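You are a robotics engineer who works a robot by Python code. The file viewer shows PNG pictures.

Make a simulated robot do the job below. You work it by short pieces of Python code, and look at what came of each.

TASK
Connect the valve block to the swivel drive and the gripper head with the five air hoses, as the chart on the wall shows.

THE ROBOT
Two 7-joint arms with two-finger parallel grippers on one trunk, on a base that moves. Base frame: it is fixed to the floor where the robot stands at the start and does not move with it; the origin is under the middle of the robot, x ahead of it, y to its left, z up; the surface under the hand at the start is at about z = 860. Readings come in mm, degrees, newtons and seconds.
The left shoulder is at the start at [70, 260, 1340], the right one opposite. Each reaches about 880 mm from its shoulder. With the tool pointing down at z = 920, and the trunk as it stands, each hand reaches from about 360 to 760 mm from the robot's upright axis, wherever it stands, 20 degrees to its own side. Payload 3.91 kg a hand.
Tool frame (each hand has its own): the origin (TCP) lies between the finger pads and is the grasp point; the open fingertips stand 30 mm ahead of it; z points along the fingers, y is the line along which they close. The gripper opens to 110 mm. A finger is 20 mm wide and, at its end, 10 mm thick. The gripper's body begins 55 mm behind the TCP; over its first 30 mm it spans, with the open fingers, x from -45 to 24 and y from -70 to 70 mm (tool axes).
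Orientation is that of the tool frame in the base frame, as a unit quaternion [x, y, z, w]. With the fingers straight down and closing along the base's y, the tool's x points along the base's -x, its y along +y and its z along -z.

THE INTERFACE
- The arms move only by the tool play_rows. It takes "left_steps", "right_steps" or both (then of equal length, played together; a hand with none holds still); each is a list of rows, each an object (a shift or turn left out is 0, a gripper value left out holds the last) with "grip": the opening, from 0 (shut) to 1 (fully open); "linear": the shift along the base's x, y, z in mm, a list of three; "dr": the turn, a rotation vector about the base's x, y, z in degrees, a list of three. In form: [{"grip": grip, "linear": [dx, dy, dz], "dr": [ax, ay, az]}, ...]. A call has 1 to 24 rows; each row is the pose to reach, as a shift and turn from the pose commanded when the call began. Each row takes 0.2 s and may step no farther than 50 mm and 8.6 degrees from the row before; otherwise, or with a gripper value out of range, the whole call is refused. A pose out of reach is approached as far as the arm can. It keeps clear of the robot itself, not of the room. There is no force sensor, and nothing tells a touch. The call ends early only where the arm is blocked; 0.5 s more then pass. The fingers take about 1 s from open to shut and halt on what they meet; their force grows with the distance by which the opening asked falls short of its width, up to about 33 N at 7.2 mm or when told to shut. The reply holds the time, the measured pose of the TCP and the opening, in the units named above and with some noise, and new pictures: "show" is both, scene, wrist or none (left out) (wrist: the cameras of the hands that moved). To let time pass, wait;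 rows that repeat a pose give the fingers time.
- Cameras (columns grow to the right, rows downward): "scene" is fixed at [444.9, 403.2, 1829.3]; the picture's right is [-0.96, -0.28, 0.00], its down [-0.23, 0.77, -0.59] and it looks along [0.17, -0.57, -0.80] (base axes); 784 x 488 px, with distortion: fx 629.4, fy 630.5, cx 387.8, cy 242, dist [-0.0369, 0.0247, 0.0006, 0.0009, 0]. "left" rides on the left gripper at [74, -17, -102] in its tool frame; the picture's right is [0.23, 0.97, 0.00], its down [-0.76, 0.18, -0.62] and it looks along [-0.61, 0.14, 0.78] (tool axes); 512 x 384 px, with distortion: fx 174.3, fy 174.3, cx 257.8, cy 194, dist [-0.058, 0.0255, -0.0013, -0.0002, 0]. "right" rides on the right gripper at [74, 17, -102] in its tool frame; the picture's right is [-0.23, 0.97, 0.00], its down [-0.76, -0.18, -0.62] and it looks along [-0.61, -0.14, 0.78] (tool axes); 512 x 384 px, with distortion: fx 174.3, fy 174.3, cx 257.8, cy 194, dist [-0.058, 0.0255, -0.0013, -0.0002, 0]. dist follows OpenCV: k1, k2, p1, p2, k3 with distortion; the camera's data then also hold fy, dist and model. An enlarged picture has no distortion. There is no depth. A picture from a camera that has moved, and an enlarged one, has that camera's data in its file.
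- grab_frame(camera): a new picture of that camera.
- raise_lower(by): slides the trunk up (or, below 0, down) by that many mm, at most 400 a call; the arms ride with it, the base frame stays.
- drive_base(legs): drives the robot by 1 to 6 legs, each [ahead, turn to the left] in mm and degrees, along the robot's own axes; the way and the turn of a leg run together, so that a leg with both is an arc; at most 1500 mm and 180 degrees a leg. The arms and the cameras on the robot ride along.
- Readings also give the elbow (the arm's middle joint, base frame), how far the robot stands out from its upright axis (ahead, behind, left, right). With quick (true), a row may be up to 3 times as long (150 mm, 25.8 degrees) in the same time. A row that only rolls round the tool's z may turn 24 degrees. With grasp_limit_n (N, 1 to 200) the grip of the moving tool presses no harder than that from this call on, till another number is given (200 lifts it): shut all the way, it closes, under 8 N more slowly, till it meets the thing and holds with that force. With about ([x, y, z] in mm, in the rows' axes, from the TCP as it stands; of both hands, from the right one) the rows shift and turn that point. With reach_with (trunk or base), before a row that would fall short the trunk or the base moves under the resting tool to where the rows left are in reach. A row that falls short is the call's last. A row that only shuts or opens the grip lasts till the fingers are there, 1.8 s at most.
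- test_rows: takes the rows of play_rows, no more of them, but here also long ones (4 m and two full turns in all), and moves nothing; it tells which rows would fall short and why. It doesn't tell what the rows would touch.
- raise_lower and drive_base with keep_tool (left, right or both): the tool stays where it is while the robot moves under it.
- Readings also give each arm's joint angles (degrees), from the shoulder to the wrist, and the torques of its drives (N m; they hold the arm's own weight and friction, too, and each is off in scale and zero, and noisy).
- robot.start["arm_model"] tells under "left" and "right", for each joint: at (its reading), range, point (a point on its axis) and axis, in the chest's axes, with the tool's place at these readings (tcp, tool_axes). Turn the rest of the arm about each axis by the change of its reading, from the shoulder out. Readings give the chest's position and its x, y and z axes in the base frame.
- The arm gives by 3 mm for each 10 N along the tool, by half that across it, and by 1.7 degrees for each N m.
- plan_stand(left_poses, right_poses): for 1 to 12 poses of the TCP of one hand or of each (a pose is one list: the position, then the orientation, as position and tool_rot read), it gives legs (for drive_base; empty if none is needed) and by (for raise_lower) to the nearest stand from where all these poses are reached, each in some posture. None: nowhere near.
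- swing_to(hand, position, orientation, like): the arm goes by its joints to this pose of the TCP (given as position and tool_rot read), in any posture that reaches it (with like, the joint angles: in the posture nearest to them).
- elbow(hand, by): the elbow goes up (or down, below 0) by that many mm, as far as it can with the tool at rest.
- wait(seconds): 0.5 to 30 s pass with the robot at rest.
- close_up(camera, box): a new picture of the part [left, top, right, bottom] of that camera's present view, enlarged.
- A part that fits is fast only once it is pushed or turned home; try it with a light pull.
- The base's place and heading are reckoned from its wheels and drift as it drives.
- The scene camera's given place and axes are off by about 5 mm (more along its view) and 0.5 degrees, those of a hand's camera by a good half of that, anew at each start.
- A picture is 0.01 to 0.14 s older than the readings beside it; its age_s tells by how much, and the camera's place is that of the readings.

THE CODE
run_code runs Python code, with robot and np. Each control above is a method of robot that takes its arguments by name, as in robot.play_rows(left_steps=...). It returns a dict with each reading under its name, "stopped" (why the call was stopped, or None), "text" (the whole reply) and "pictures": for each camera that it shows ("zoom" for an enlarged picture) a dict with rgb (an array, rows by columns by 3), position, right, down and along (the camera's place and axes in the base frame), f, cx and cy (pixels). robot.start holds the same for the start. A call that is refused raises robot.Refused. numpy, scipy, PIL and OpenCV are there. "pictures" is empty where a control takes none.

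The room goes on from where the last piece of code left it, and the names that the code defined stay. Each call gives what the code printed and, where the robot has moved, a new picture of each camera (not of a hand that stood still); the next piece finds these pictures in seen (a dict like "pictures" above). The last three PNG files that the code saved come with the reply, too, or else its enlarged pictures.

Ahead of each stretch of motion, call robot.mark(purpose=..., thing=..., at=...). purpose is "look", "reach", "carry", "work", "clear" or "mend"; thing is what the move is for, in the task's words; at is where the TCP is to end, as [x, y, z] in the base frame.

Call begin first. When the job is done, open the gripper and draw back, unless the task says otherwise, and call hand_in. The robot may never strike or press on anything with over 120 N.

Request:
begin()

```text
The code runs in /workdir/runs/start0.
time_s: 0.0
left_position: [314.3, -36.9, 1240.5]
left_tool_rot: [0.0, 1.0, -0.001, 0.0]
left_gripper_width: 110.1
left_joint angles: [133.1, -5.2, -97.4, 120.3, -56.3, 30.6, -137.9]
left_joint torques: [17.31, 5.03, 8.12, -3.48, 0.09, 0.01, 0.0]
left_elbow: [345.9, 194.0, 1593.2]
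right_position: [362.8, -437.5, 1251.1]
right_tool_rot: [-0.001, 1.0, 0.0, 0.0]
right_gripper_width: 110.0
right_joint angles: [-12.4, 128.3, 19.4, 128.5, -67.1, 30.5, 145.7]
right_joint torques: [8.44, 12.98, 6.8, -4.33, -0.03, 0.05, -0.04]
right_elbow: [150.6, -548.8, 1570.9]
trunk travel left (down, up): [-850.0, 90.0]
robot x, y, heading: [0.4, -2.0, -0.0]
stands out: [427.0, 284.0, 323.0, 635.0]
chest position: [1.4, -0.7, 1340.0]
chest axes: [[1.0, 0.0, -0.0001], [0.0, 1.0, 0.0002], [0.0001, -0.0002, 1.0]]
at 0 s; pictures: scene, right, left
```

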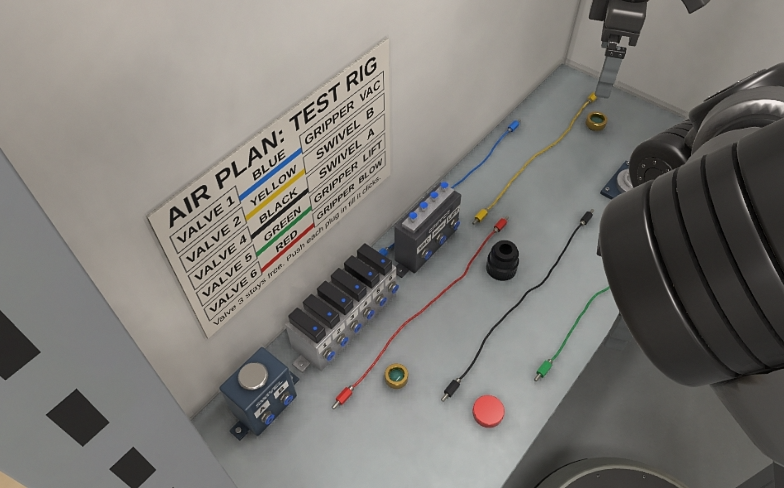

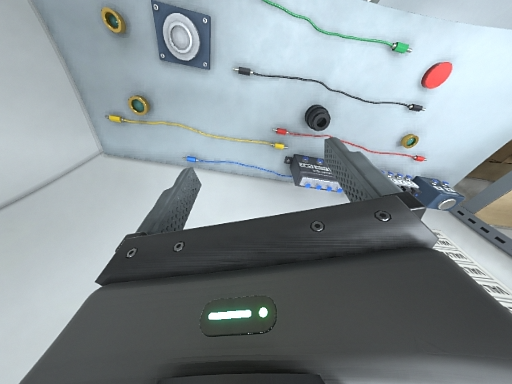

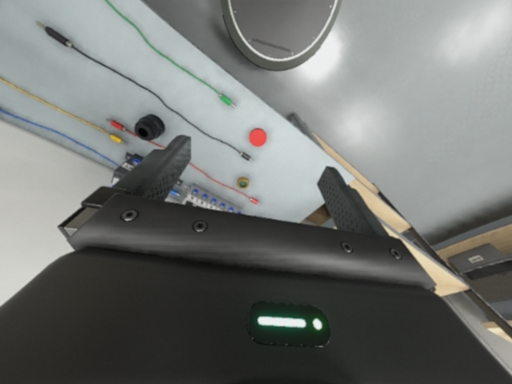

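```python
import numpy as np, cv2, json
from PIL import Image
print(robot.start.keys())
for k,v in robot.start['pictures'].items():
    print(k,{a:(b if a!='rgb' else b.shape) for a,b in v.items()})
print(robot.start['arm_model'])
def save(p,name): Image.fromarray(p['rgb']).save(name)
Z={}
for n,b in dict(chart=[140,30,400,345],ports=[205,235,415,450],head=[370,160,530,290]).items():
    r=robot.close_up(camera='scene',box=b); Z[n]=r['pictures']['zoom']; save(Z[n],n+'.png')
    print({a:(b if a!='rgb' else b.shape) for a,b in Z[n].items()})
```

```text
dict_keys(['stopped', 'text', 'time_s', 'left_position', 'left_tool_rot', 'left_gripper_width', 'left_joint angles', 'left_joint torques', 'left_elbow', 'right_position', 'right_tool_rot', 'right_gripper_width', 'right_joint angles', 'right_joint torques', 'right_elbow', 'trunk travel left (down, up)', 'robot x, y, heading', 'stands out', 'chest position', 'chest axes', 'pictures', 'arm_model'])
scene {'position': array([ 444.9,  403.2, 1829.3]), 'right': array([-0.9599, -0.2805,  0.    ]), 'down': array([-0.2256,  0.772 , -0.5942]), 'along': array([ 0.1666, -0.5703, -0.8043]), 'f': 629.4, 'cx': 387.8, 'cy': 242.0, 'fy': 630.5, 'dist': array([-0.0369,  0.0247,  0.0006,  0.0009,  0.    ]), 'model': 'radial', 'age_s': 0.08, 'rgb': (488, 784, 3)}
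right {'position': array([ 290.6, -418.5, 1354. ]), 'right': array([2.282e-01, 9.737e-01, 9.000e-04]), 'down': array([ 0.7607, -0.1789,  0.624 ]), 'along': array([ 0.6077, -0.1416, -0.7815]), 'f': 174.3, 'cx': 257.8, 'cy': 194.0, 'fy': 174.3, 'dist': array([-0.058 ,  0.0255, -0.0013, -0.0002,  0.    ]), 'model': 'radial', 'age_s': 0.044, 'rgb': (384, 512, 3)}
left {'position': array([ 242. ,  -53.6, 1343.4]), 'right': array([-0.2279,  0.9737, -0.001 ]), 'down': array([0.7622, 0.179 , 0.6222]), 'along': array([ 0.606 ,  0.141 , -0.7829]), 'f': 174.3, 'cx': 257.8, 'cy': 194.0, 'fy': 174.3, 'dist': array([-0.058 ,  0.0255, -0.0013, -0.0002,  0.    ]), 'model': 'radial', 'age_s': 0.017, 'rgb': (384, 512, 3)}
{'left': {'at': [133.1, -5.19, -97.43, 120.28, -56.3, 30.6, -137.94], 'range': [[-66.0, 170.0], [-23.0, 147.0], [-147.0, 147.0], [2.0, 144.0], [-84.0, 84.0], [-115.0, 115.0], [-172.0, 172.0]], 'point': [[69.8, 188.1, 0.0], [69.8, 260.5, 0.0], [152.4, 250.2, 77.3], [345.7, 195.7, 252.7], [285.0, -9.6, 157.7], [314.4, -36.0, 91.0], [314.4, -36.0, 36.0]], 'axis': [[0.0, -1.0, 0.0002], [-0.6833, 0.0002, 0.7301], [-0.7271, 0.0903, -0.6805], [0.6861, 0.1287, -0.716], [-0.6395, 0.5759, -0.5093], [0.6692, 0.7431, -0.0002], [-0.0001, 0.0003, 1.0]], 'slides': [False, False, False, False, False, False, False], 'tcp': [314.4, -36.0, -99.0], 'tool_axes': [[-1.0, -0.0008, -0.0001], [-0.0008, 1.0, -0.0003], [0.0001, -0.0003, -1.0]]}, 'right': {'at': [-12.36, 128.32, 19.45, 128.47, -67.11, 30.49, 145.68], 'range': [[-66.0, 170.0], [-23.0, 147.0], [-147.0, 147.0], [2.0, 144.0], [-84.0, 84.0], [-115.0, 115.0], [-172.0, 172.0]], 'point': [[69.8, -187.5, 0.1], [69.8, -259.8, 0.1], [84.9, -348.9, 68.9], [150.3, -550.3, 231.1], [330.8, -414.6, 169.1], [363.3, -436.8, 102.3], [363.3, -436.8, 47.3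]], 'axis': [[0.0, -1.0, 0.0002], [-0.9769, 0.0, 0.2139], [0.1326, -0.7844, 0.6059], [-0.167, 0.5848, 0.7938], [0.7116, -0.4857, 0.5076], [0.5638, 0.8259, 0.0], [0.0003, -0.0001, -1.0]], 'slides': [False, False, False, False, False, False, False], 'tcp': [363.3, -436.8, -87.7], 'tool_axes': [[-1.0, 0.0, -0.0003], [0.0, 1.0, -0.0001], [0.0003, -0.0001, -1.0]]}}
{'position': array([ 444.9,  403.2, 1829.3]), 'right': array([-0.9599, -0.2805,  0.    ]), 'down': array([-0.2256,  0.772 , -0.5942]), 'along': array([ 0.1666, -0.5703, -0.8043]), 'f': 969.2, 'cx': 575.3, 'cy': 329.0, 'age_s': 0.08, 'rgb': (488, 784, 3)}
{'position': array([ 444.9,  403.2, 1829.3]), 'right': array([-0.9599, -0.2805,  0.    ]), 'down': array([-0.2256,  0.772 , -0.5942]), 'along': array([ 0.1666, -0.5703, -0.8043]), 'f': 1423.6, 'cx': 569.3, 'cy': 15.8, 'age_s': 0.08, 'rgb': (488, 784, 3)}
{'position': array([ 444.9,  403.2, 1829.3]), 'right': array([-0.9599, -0.2805,  0.    ]), 'down': array([-0.2256,  0.772 , -0.5942]), 'along': array([ 0.1666, -0.5703, -0.8043]), 'f': 2363.6, 'cx': 157.8, 'cy': 308.0, 'age_s': 0.08, 'rgb': (488, 784, 3)}
at 0 s; pictures: chart.png, ports.png, head.png
```

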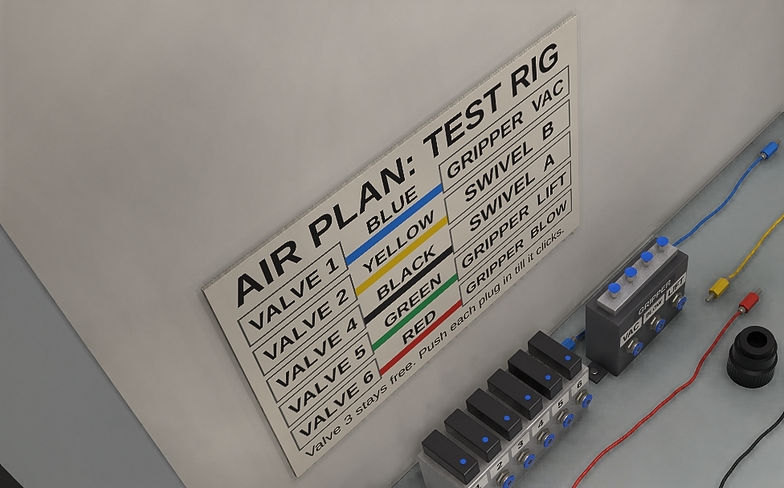

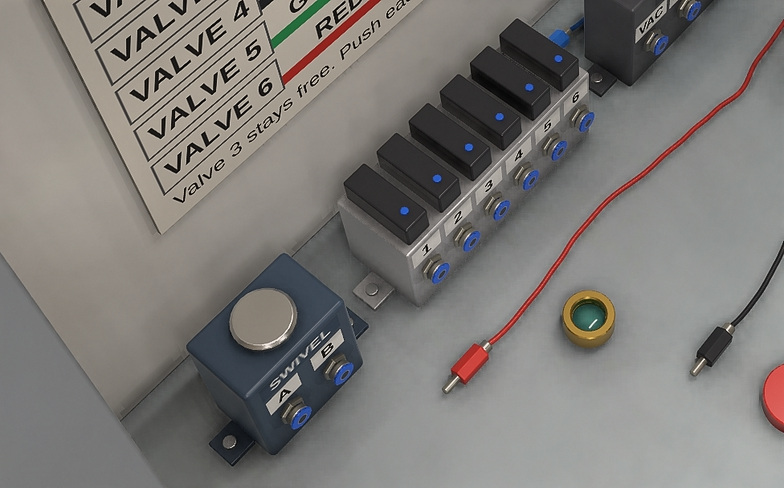

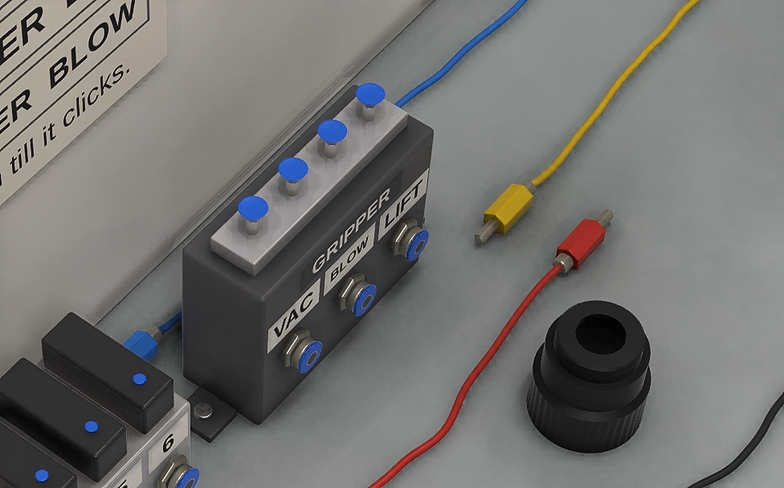

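```python
from scipy.spatial.transform import Rotation as Rot
np.set_printoptions(precision=1,suppress=True,linewidth=160)
def camR(p):
    R=np.array([p['right'],p['down'],p['along']],float).T
    U,_,V=np.linalg.svd(R); return U@V
def camK(p): return np.array([[p['f'],0,p['cx']],[0,p.get('fy',p['f']),p['cy']],[0,0,1.]])
def camD(p): return np.array(p.get('dist',np.zeros(5)),float)
def ray(p,uv):
    x=cv2.undistortPointsIter(np.array(uv,float).reshape(1,1,2),camK(p),camD(p),None,None,(3,50,1e-9)).ravel()
    d=camR(p)@np.array([x[0],x[1],1.]); return np.array(p['position'],float),d/np.linalg.norm(d)
def onz(p,uv,z):
    o,d=ray(p,uv); return o+d*(z-o[2])/d[2]
def proj(p,X):
    X=np.array(X,float).reshape(-1,3); c=(X-np.array(p['position']))@camR(p)
    uv,_=cv2.projectPoints(c,np.zeros(3),np.zeros(3),camK(p),camD(p)); return uv.reshape(-1,2)
def tri(obs):
    A=np.zeros((3,3));b=np.zeros(3);rs=[ray(p,uv) for p,uv in obs]
    for o,d in rs:
        M=np.eye(3)-np.outer(d,d);A+=M;b+=M@o
    X=np.linalg.solve(A,b)
    return X,[round(float(np.linalg.norm(np.cross(X-o,d))),2) for o,d in rs]
def topview(p,z,x0,x1,y0,y1,s=1.0):
    xs=np.arange(x1,x0,-1/s); ys=np.arange(y1,y0,-1/s)
    YY,XX=np.meshgrid(ys,xs)
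    P=np.stack([XX,YY,np.full_like(XX,z)],-1).reshape(-1,3)
    uv=proj(p,P).reshape(XX.shape+(2,)).astype(np.float32)
    im=cv2.remap(p['rgb'],uv[...,0],uv[...,1],cv2.INTER_CUBIC)
    for x in range(int(np.ceil(x0/100))*100,int(x1),100):
        r=int((x1-x)*s); cv2.line(im,(0,r),(im.shape[1],r),(255,255,0),1); cv2.putText(im,str(x),(2,r-2),0,0.4,(255,255,0))
    for y in range(int(np.ceil(y0/100))*100,int(y1),100):
        c=int((y1-y)*s); cv2.line(im,(c,0),(c,im.shape[0]),(255,255,0),1); cv2.putText(im,str(y),(c+2,12),0,0.4,(255,255,0))
    return im
S0=robot.start['pictures']['scene'];R0=robot.start['pictures']['right'];L0=robot.start['pictures']['left']
Image.fromarray(topview(S0,860,100,1000,-1100,300,0.9)).save('top.png')
Image.fromarray(topview(R0,860,100,1000,-1100,300,0.9)).save('topr.png')
Image.fromarray(topview(L0,860,100,1000,-1100,300,0.9)).save('topl.png')
print(tri([(S0,(488,410)),(R0,(437,75)),(L0,(258,137))]))
```

```text
(array([409.7, -10.9, 866.1]), [12.6, 8.26, 4.56])
at 0 s; pictures: top.png, topr.png, topl.png
```

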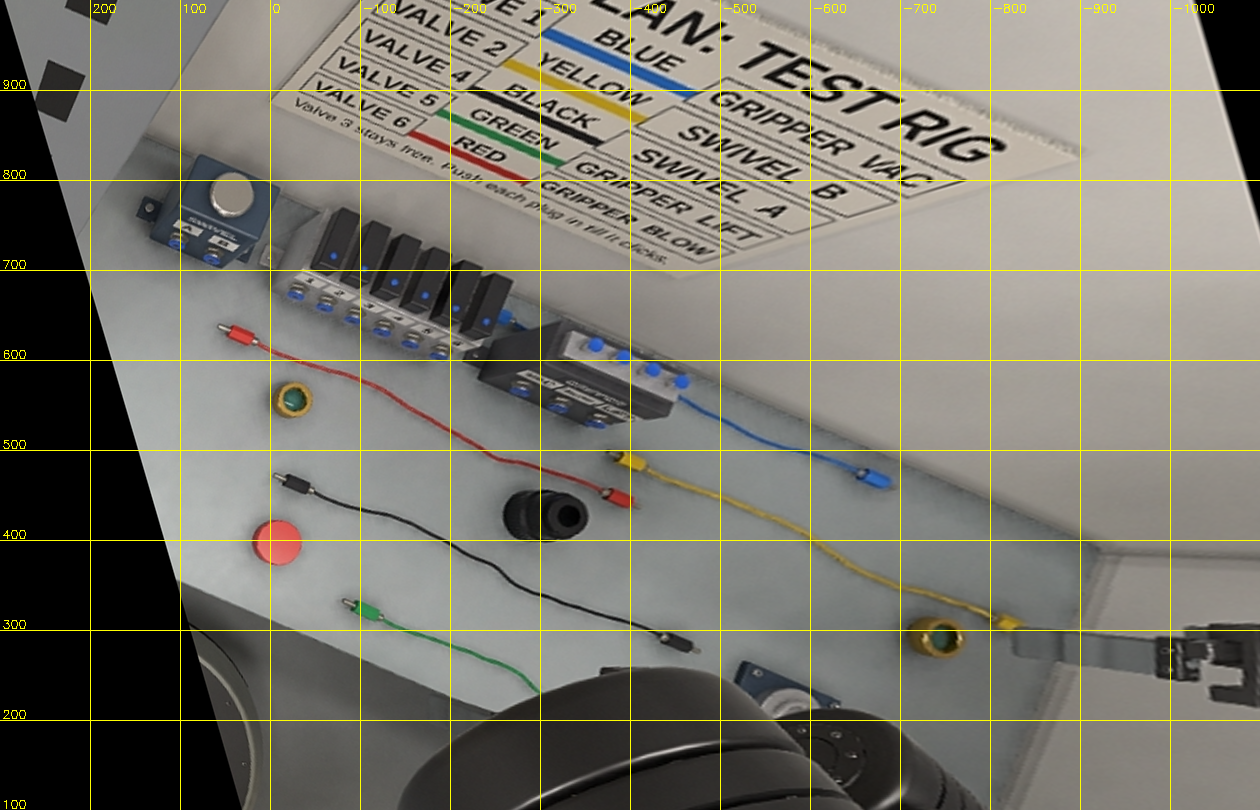

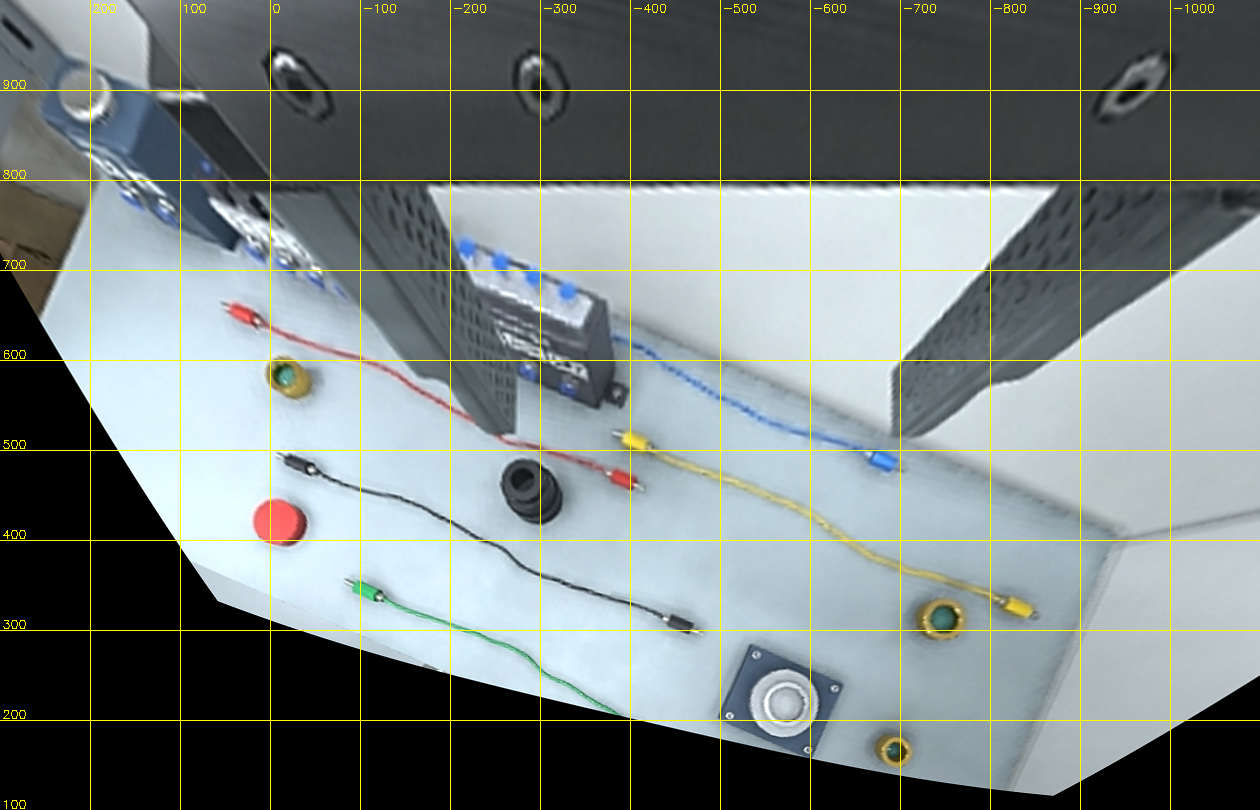

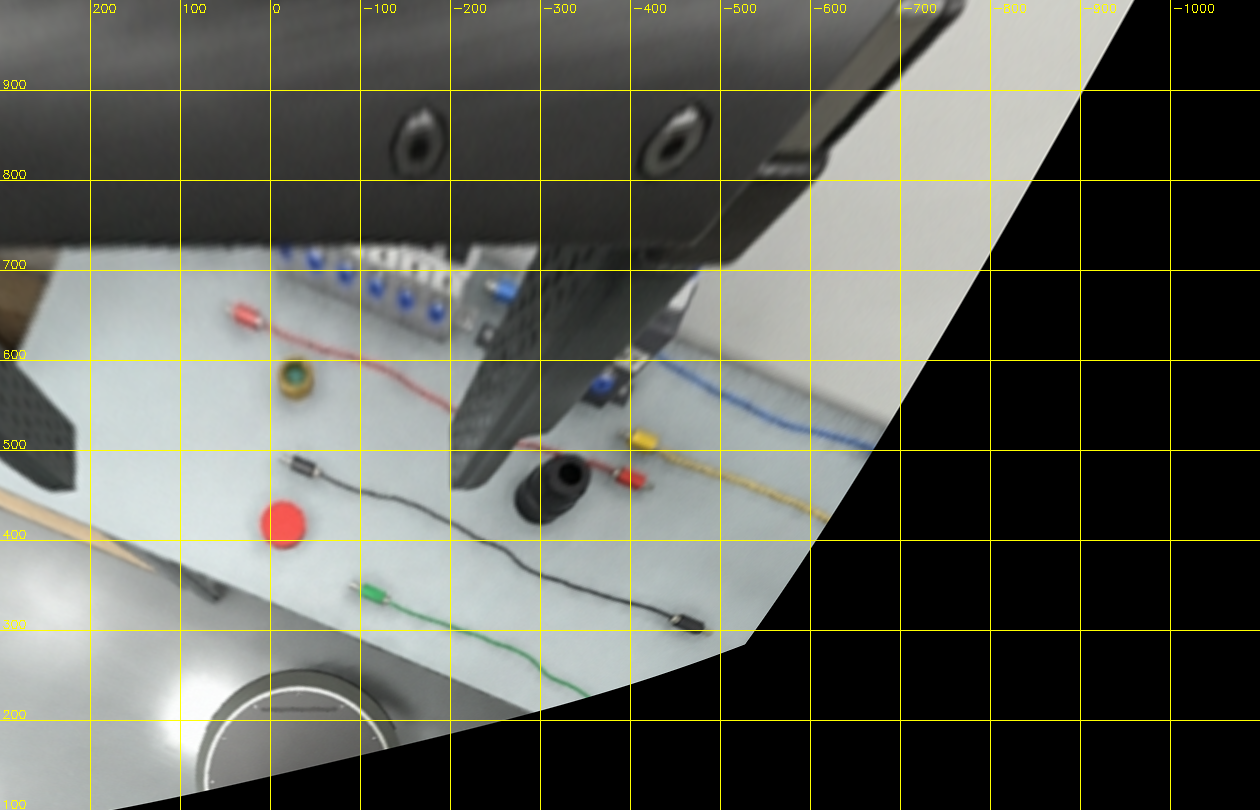

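```python
import time
def zoom(cam,box):
    return robot.close_up(camera=cam,box=[int(round(b)) for b in box])['pictures']['zoom']
t=time.time()
a=zoom('right',[260,100,400,205]);b=zoom('right',[370,120,480,215]);c=zoom('left',[100,110,270,230])
print(time.time()-t)
for n,p in zip('abc',(a,b,c)):
    print({k:(v if k!='rgb' else v.shape) for k,v in p.items()})
    Image.fromarray(p['rgb']).resize((1024,768),Image.LANCZOS).save(n+'.png')
```

```text
2.767390251159668
{'position': array([ 290.6, -418.5, 1354. ]), 'right': array([0.2, 1. , 0. ]), 'down': array([ 0.8, -0.2,  0.6]), 'along': array([ 0.6, -0.1, -0.8]), 'f': 616.8, 'cx': -7.8, 'cy': 342.9, 'age_s': 0.044, 'rgb': (384, 512, 3)}
{'position': array([ 290.6, -418.5, 1354. ]), 'right': array([0.2, 1. , 0. ]), 'down': array([ 0.8, -0.2,  0.6]), 'along': array([ 0.6, -0.1, -0.8]), 'f': 681.9, 'cx': -414.1, 'cy': 298.1, 'age_s': 0.044, 'rgb': (384, 512, 3)}
{'position': array([ 242. ,  -53.6, 1343.4]), 'right': array([-0.2,  1. , -0. ]), 'down': array([0.8, 0.2, 0.6]), 'along': array([ 0.6,  0.1, -0.8]), 'f': 509.1, 'cx': 475.8, 'cy': 263.5, 'age_s': 0.017, 'rgb': (384, 512, 3)}
at 0 s; pictures: a.png, b.png, c.png
```

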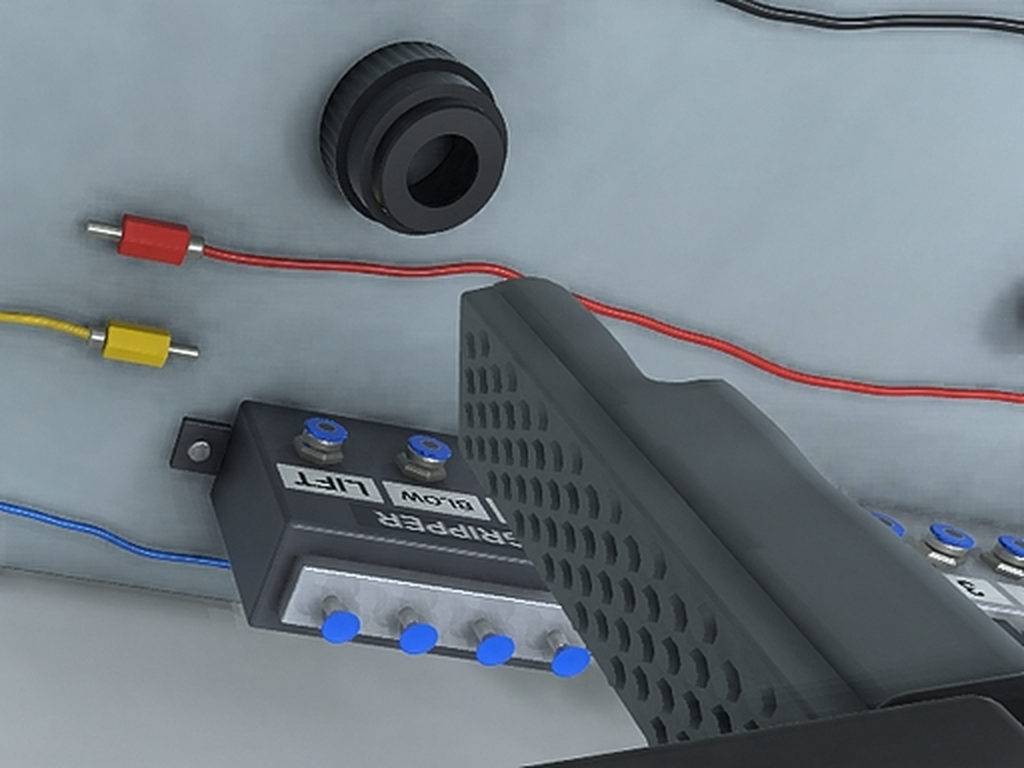

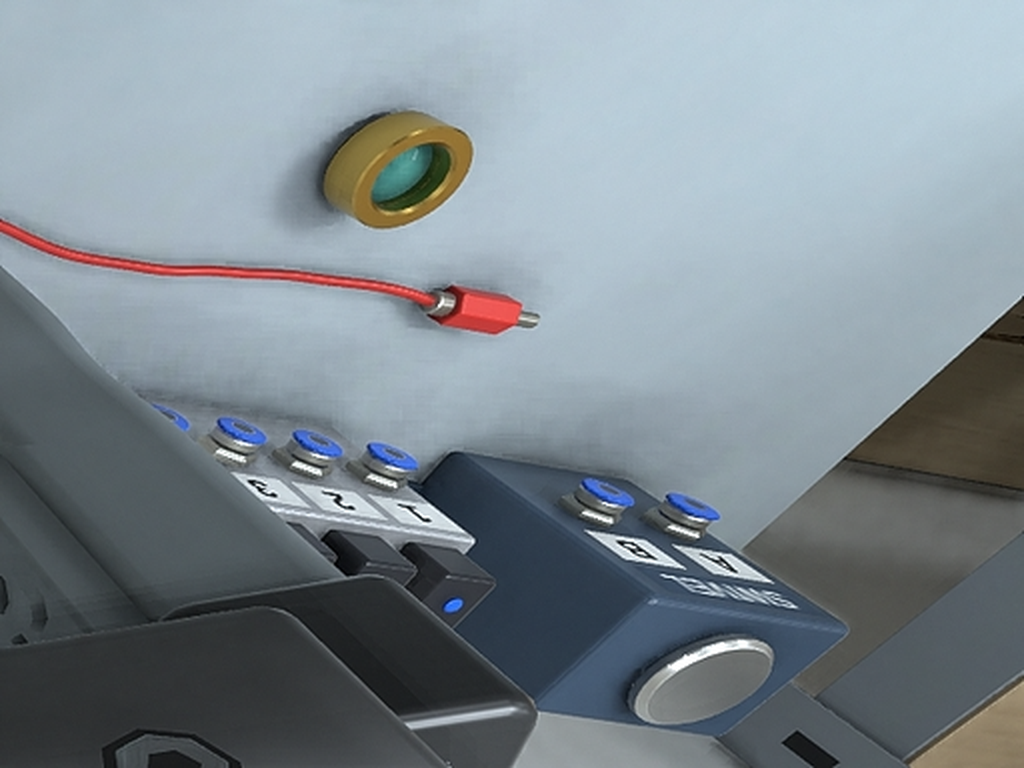

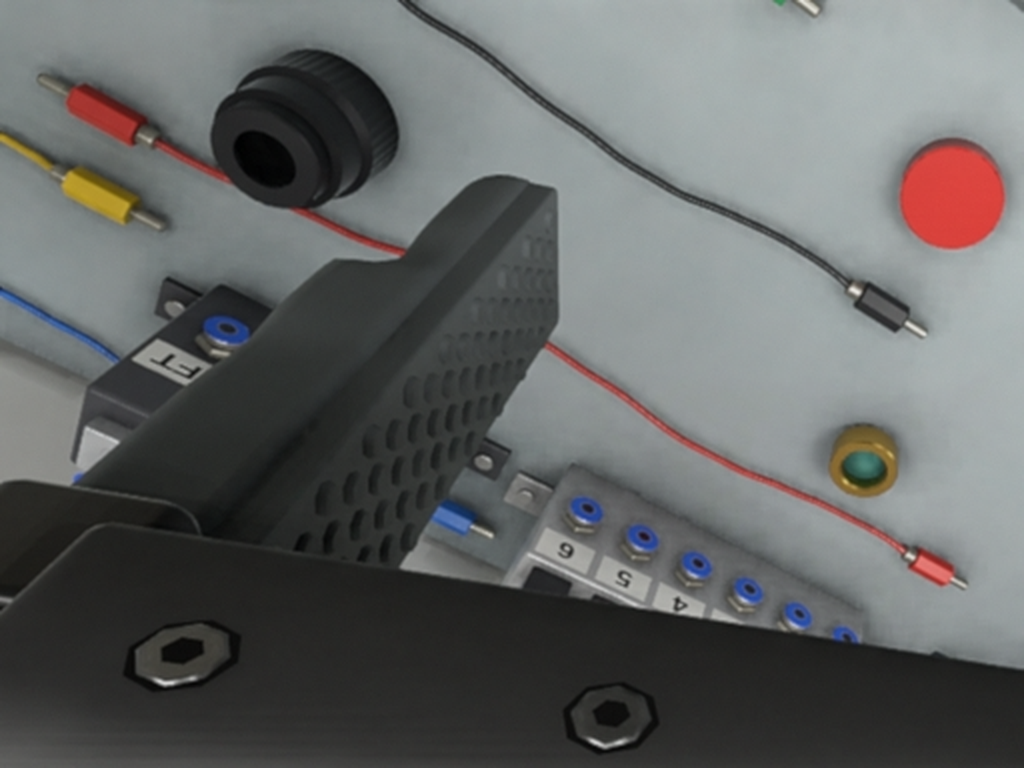

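```python
import pickle
def mosaic(cam,base,box,k=6):
    """virtual undistorted picture of the part box (of base view), k times enlarged"""
    H,W=base['rgb'].shape[:2]
    tw,th=W/k,H/k
    tiles=[]
    nx=int(np.ceil((box[2]-box[0])/(tw*0.85)));ny=int(np.ceil((box[3]-box[1])/(th*0.85)))
    for j in range(ny):
        for i in range(nx):
            cx=box[0]+(i+.5)*(box[2]-box[0])/nx; cy=box[1]+(j+.5)*(box[3]-box[1])/ny
            l=min(max(cx-tw/2,0),W-tw);t=min(max(cy-th/2,0),H-th)
            tiles.append(zoom(cam,[l,t,l+tw,t+th]))
    F=base['f']*k
    ex=np.array([[(-p['cx'])/p['f'],(-p['cy'])/p['f'],(W-1-p['cx'])/p['f'],(H-1-p['cy'])/p['f']] for p in tiles])
    x0,y0,x1,y1=ex[:,0].min(),ex[:,1].min(),ex[:,2].max(),ex[:,3].max()
    w,h=int((x1-x0)*F),int((y1-y0)*F)
    acc=np.zeros((h,w,3),np.float32);wt=np.zeros((h,w),np.float32)
    yy,xx=np.mgrid[:H,:W];wm=(np.minimum(np.minimum(xx,W-1-xx),np.minimum(yy,H-1-yy)).astype(np.float32))**2
    for p in tiles:
        s=F/p['f'];M=np.array([[s,0,-s*p['cx']-x0*F],[0,s,-s*p['cy']-y0*F]])
        a=cv2.warpAffine(p['rgb'].astype(np.float32),M,(w,h),flags=cv2.INTER_CUBIC);m=cv2.warpAffine(wm,M,(w,h))
        acc+=a*m[...,None];wt+=m
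    out={k_:tiles[0][k_] for k_ in('position','right','down','along')}
    out.update(f=F,cx=-x0*F,cy=-y0*F,rgb=np.clip(acc/np.maximum(wt,1e-6)[...,None],0,255).astype(np.uint8))
    return out
t=time.time()
MS=mosaic('scene',S0,[200,70,650,450])
print(time.time()-t,MS['rgb'].shape)
MR=mosaic('right',R0,[85,0,470,215])
print(time.time()-t,MR['rgb'].shape)
ML=mosaic('left',L0,[0,0,290,220])
print(time.time()-t,ML['rgb'].shape)
pickle.dump((MS,MR,ML,S0,R0,L0),open('m0.pkl','wb'))
for n,p in zip(('MS','MR','ML'),(MS,MR,ML)): save(p,n+'.png')
```

```text
45.92894268035889 (2401, 2965, 3)
67.49221611022949 (1364, 2513, 3)
85.66890358924866 (1423, 1818, 3)
at 0 s; pictures: ML.png
```

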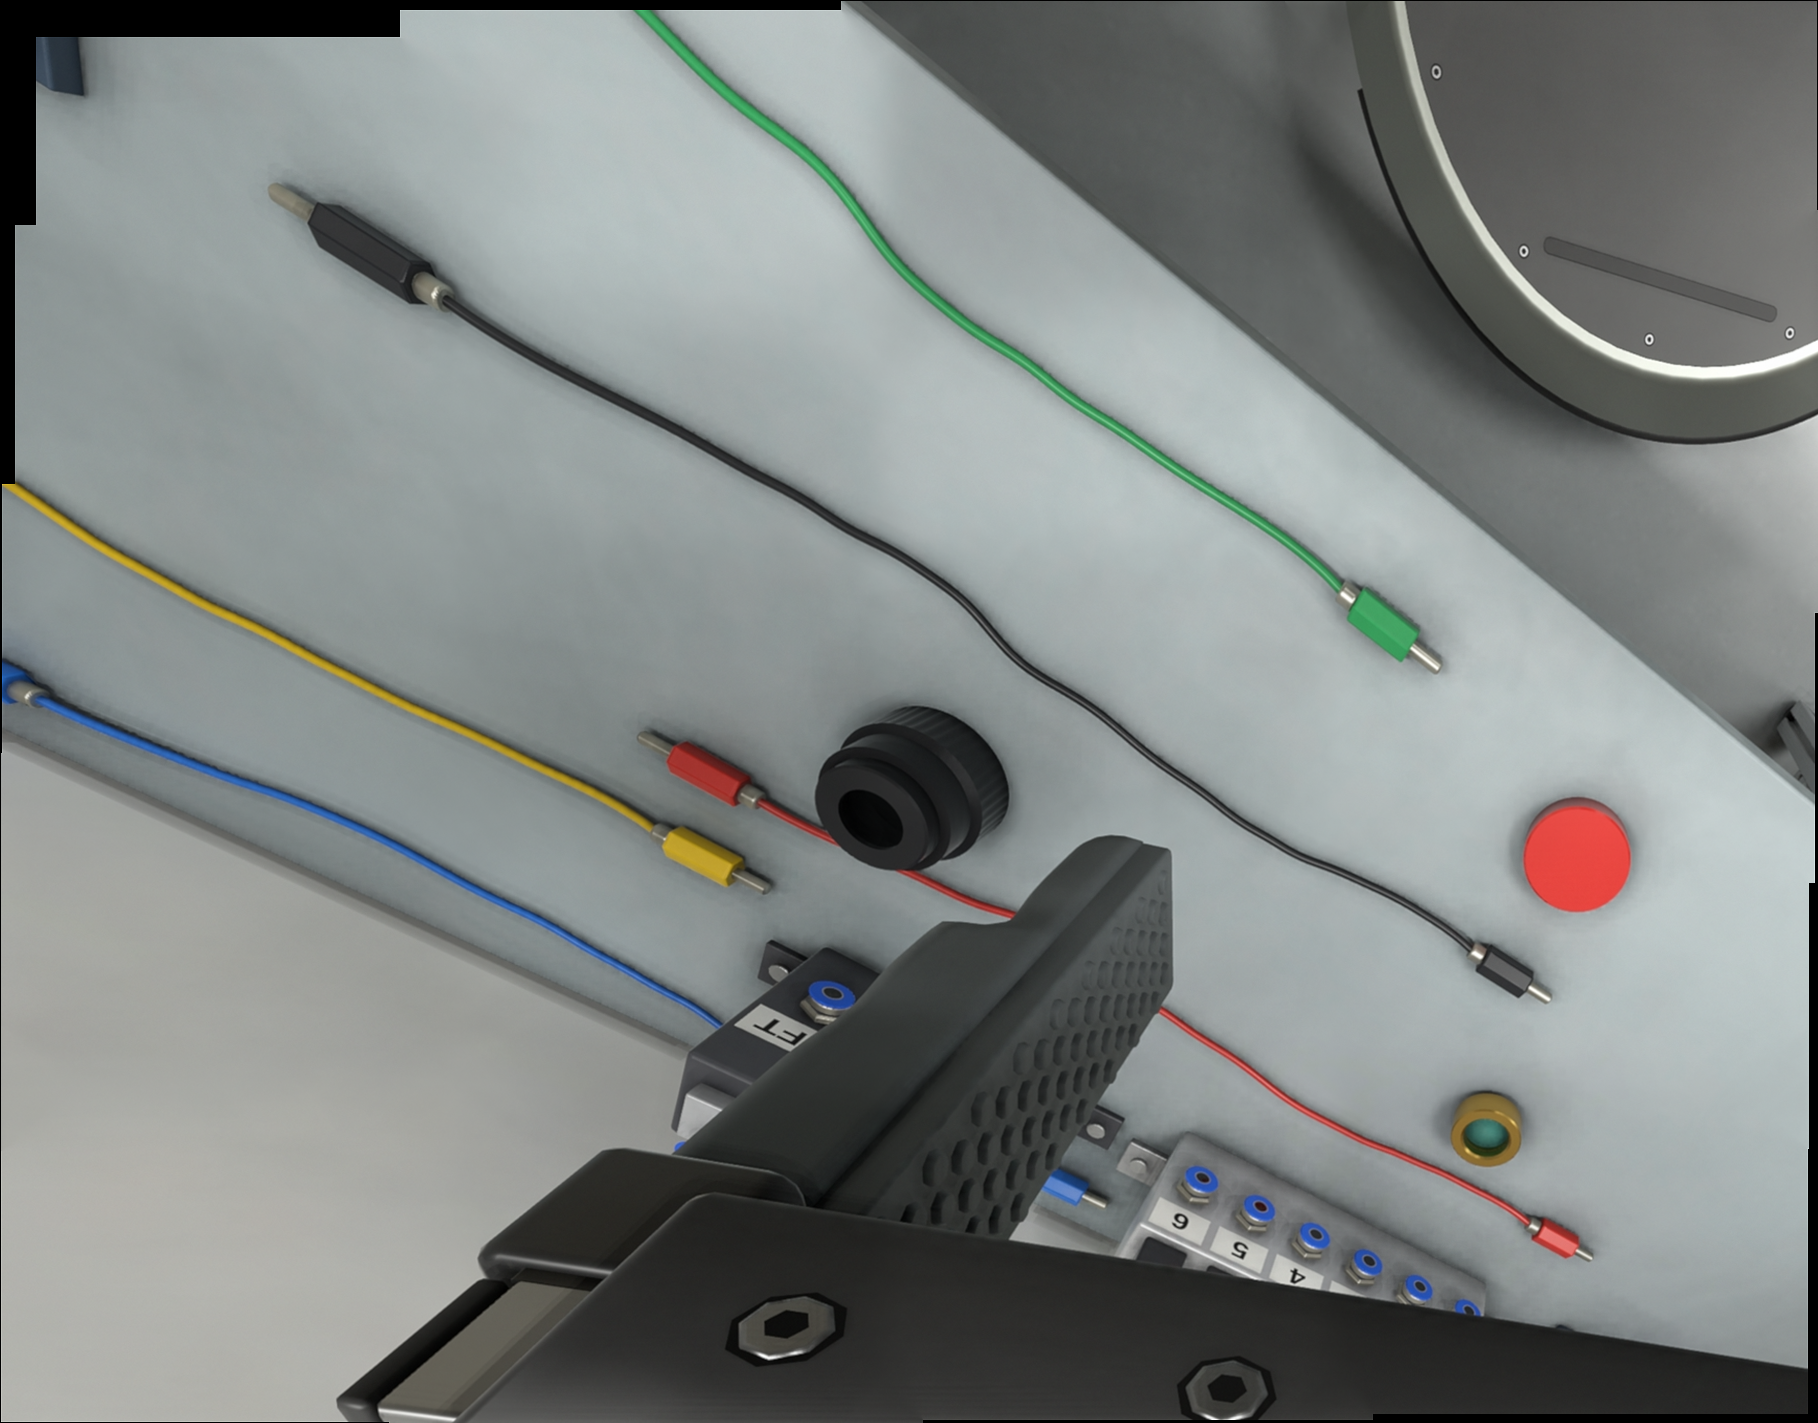

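View /workdir/runs/start0/MR.png

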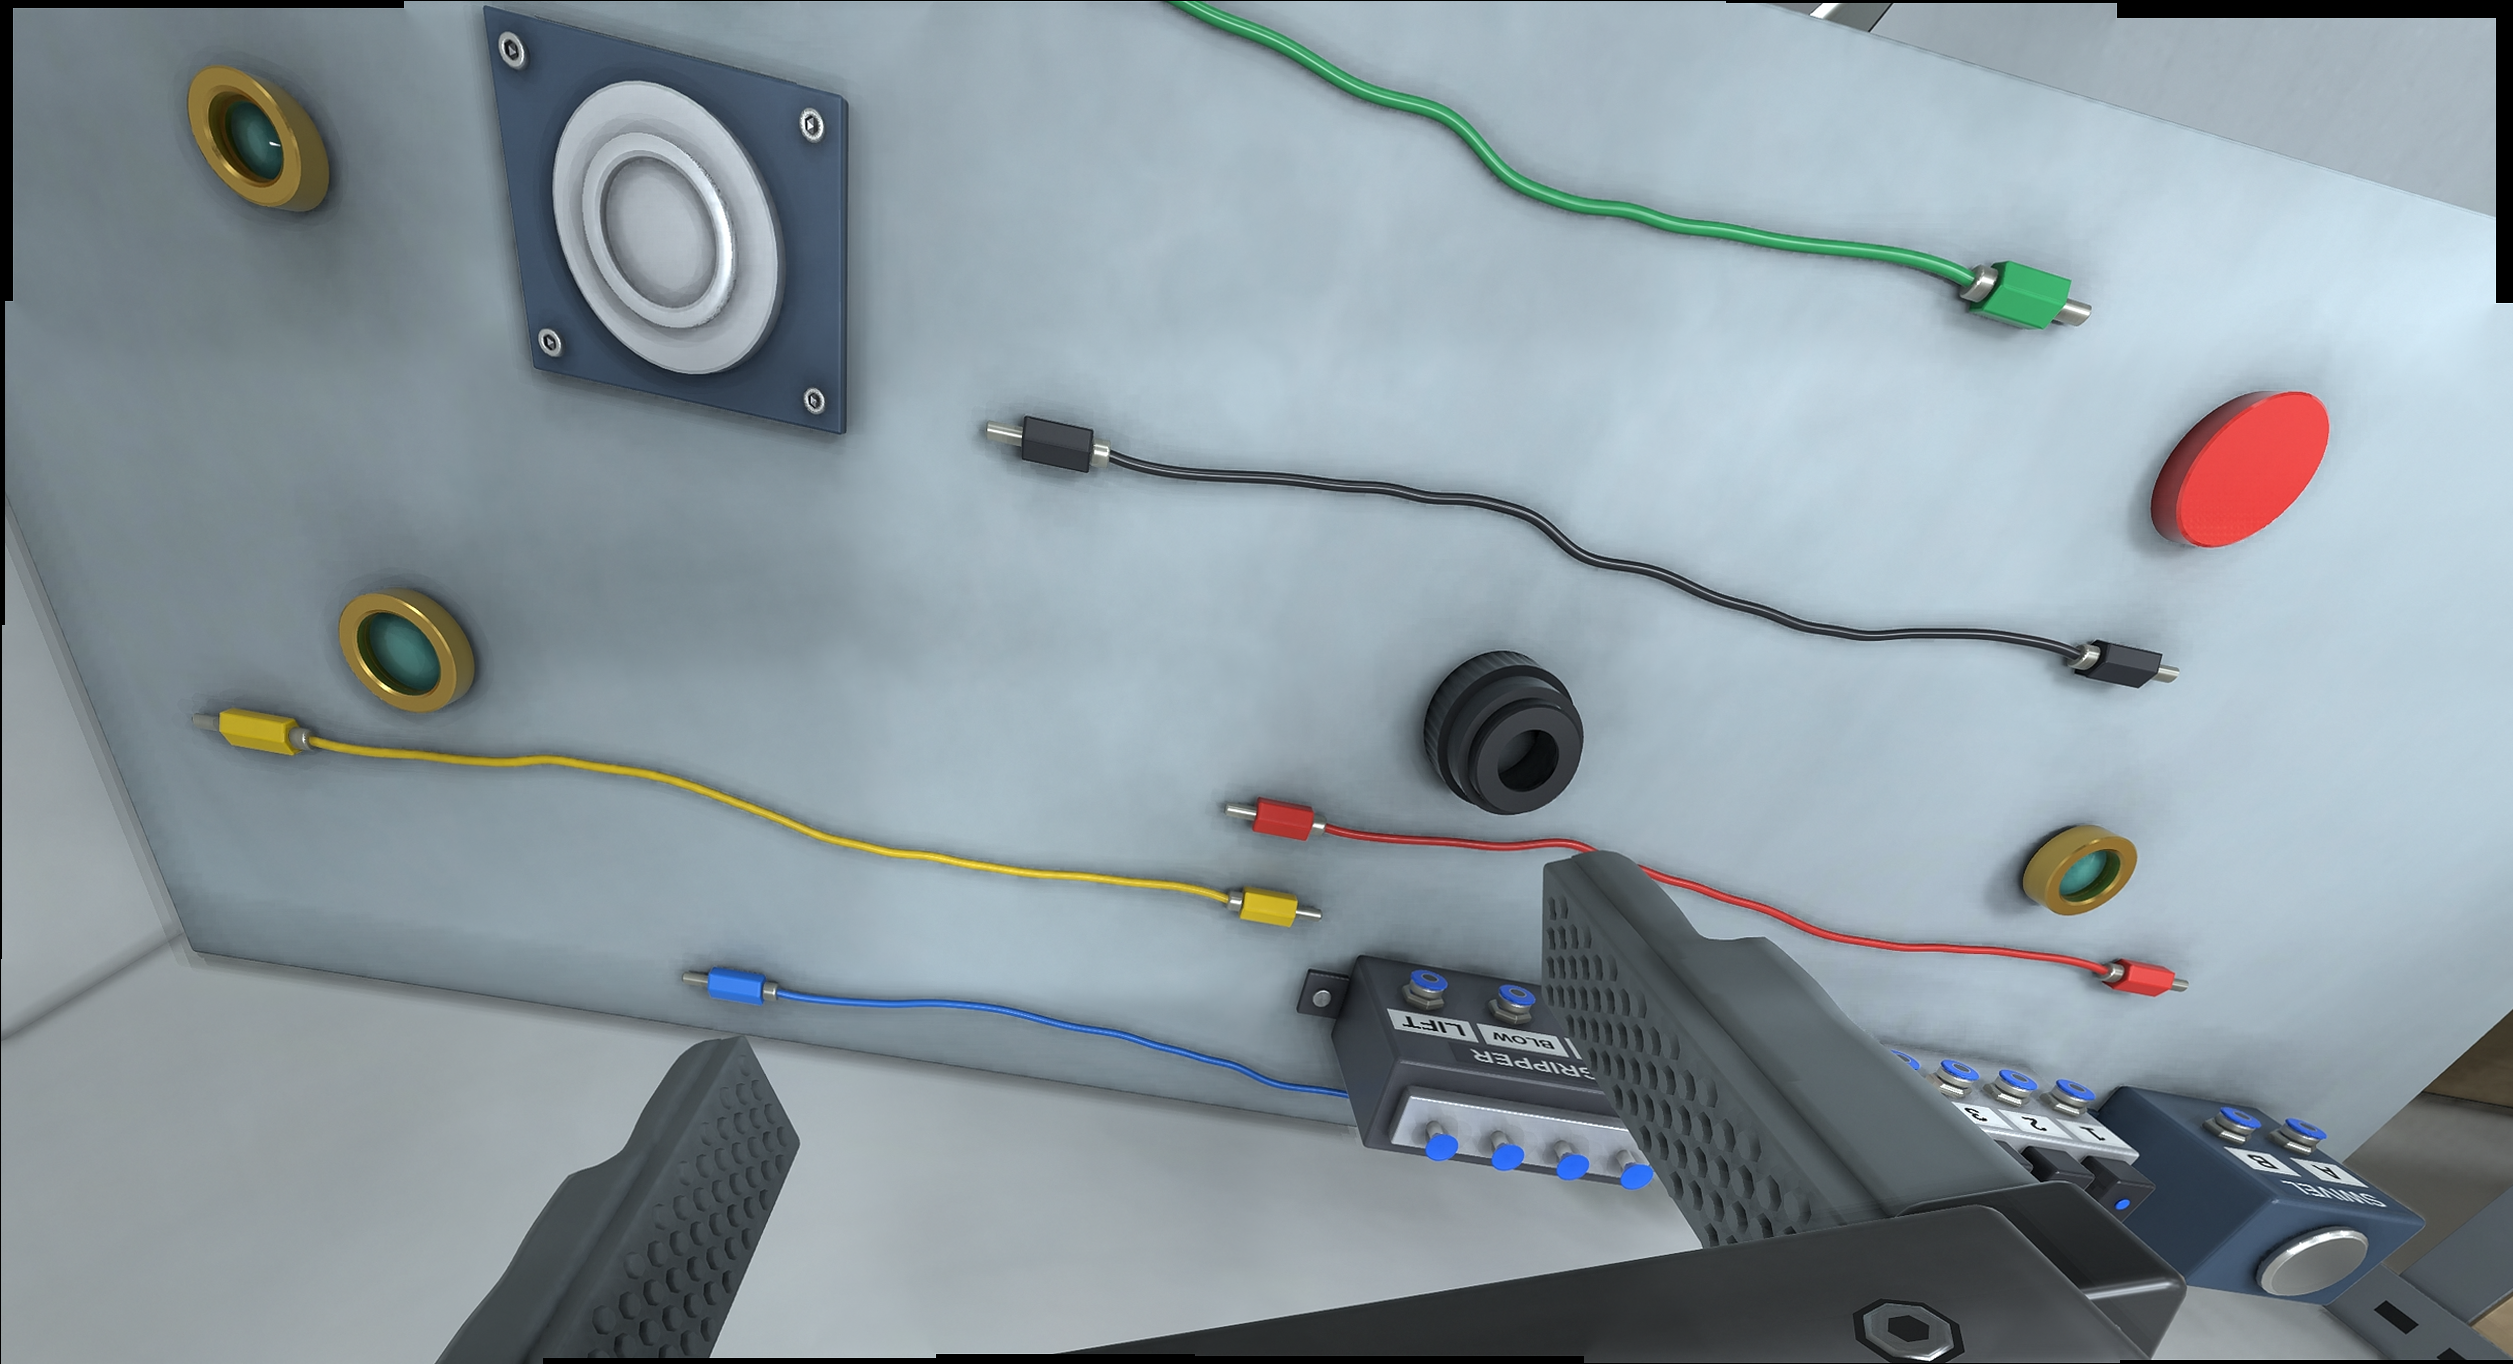

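View /workdir/runs/start0/MS.png

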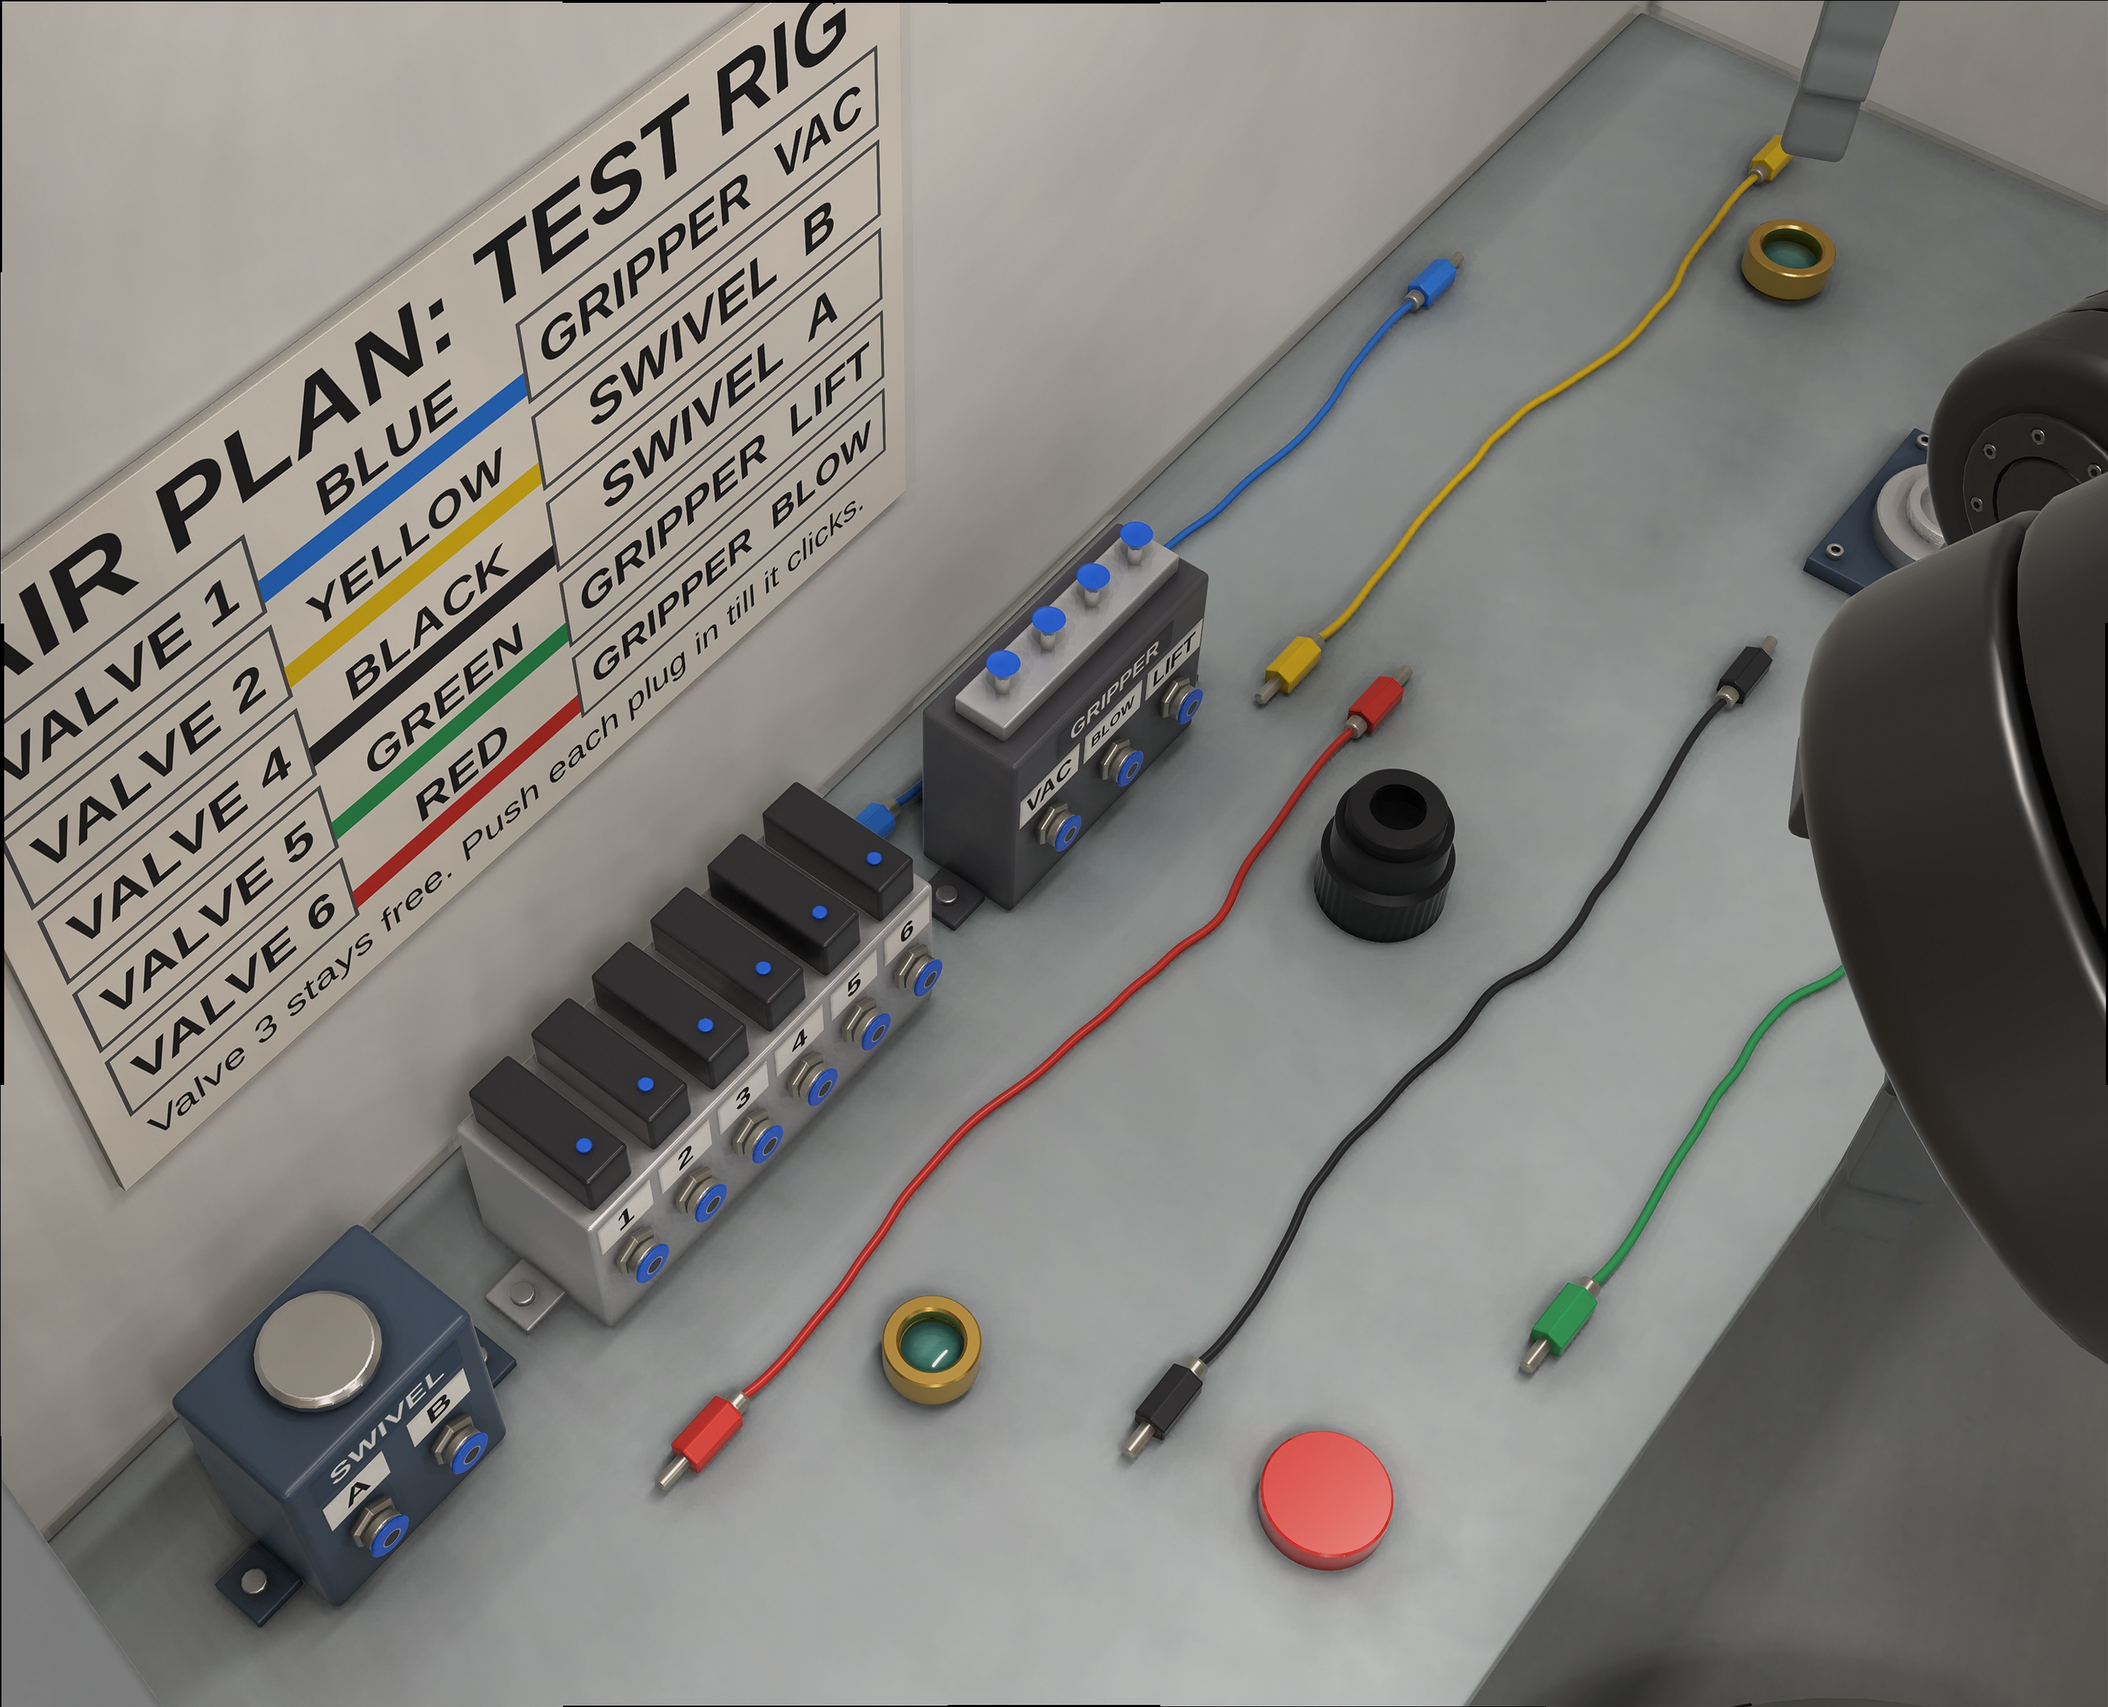

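```python
sS=2965/2144
def crop(p,uv,r=50,k=4,marks=None):
    u,v=uv; M=np.array([[k,0,-(u-r)*k],[0,k,-(v-r)*k]],float)
    im=cv2.warpAffine(p['rgb'],M,(int(2*r*k),int(2*r*k)),flags=cv2.INTER_CUBIC)
    if marks is not None:
        for m in np.reshape(marks,(-1,2)):
            q=((m-np.array([u-r,v-r]))*k)
            cv2.circle(im,(int(q[0]*16),int(q[1]*16)),24,(255,0,255),-1,cv2.LINE_AA,4)
    return im
def sheet(ims,n,name):
    ims=list(ims)
    while len(ims)%n: ims.append(np.zeros_like(ims[0]))
    Image.fromarray(np.vstack([np.hstack(ims[i:i+n]) for i in range(0,len(ims),n)])).save(name)
sheet([crop(MS,np.array(u)*sS,50,5) for u in[(655,1280),(390,1555),(1140,778)]]+[crop(MR,(1427,985),35,50/7),crop(ML,(831,998),35,50/7),crop(ML,(1200,1185),35,50/7)],3,'a.png')
sheet([crop(MS,np.array(u)*sS,100,2.5) for u in[(715,1462),(1185,1432),(1588,1345)]]+[crop(MR,(1048,442),100,2.5),crop(MR,(1276,818),100,2.5),crop(ML,(1390,630),100,2.5)],3,'b.png')
```

```text
at 0 s; pictures: a.png, b.png
```

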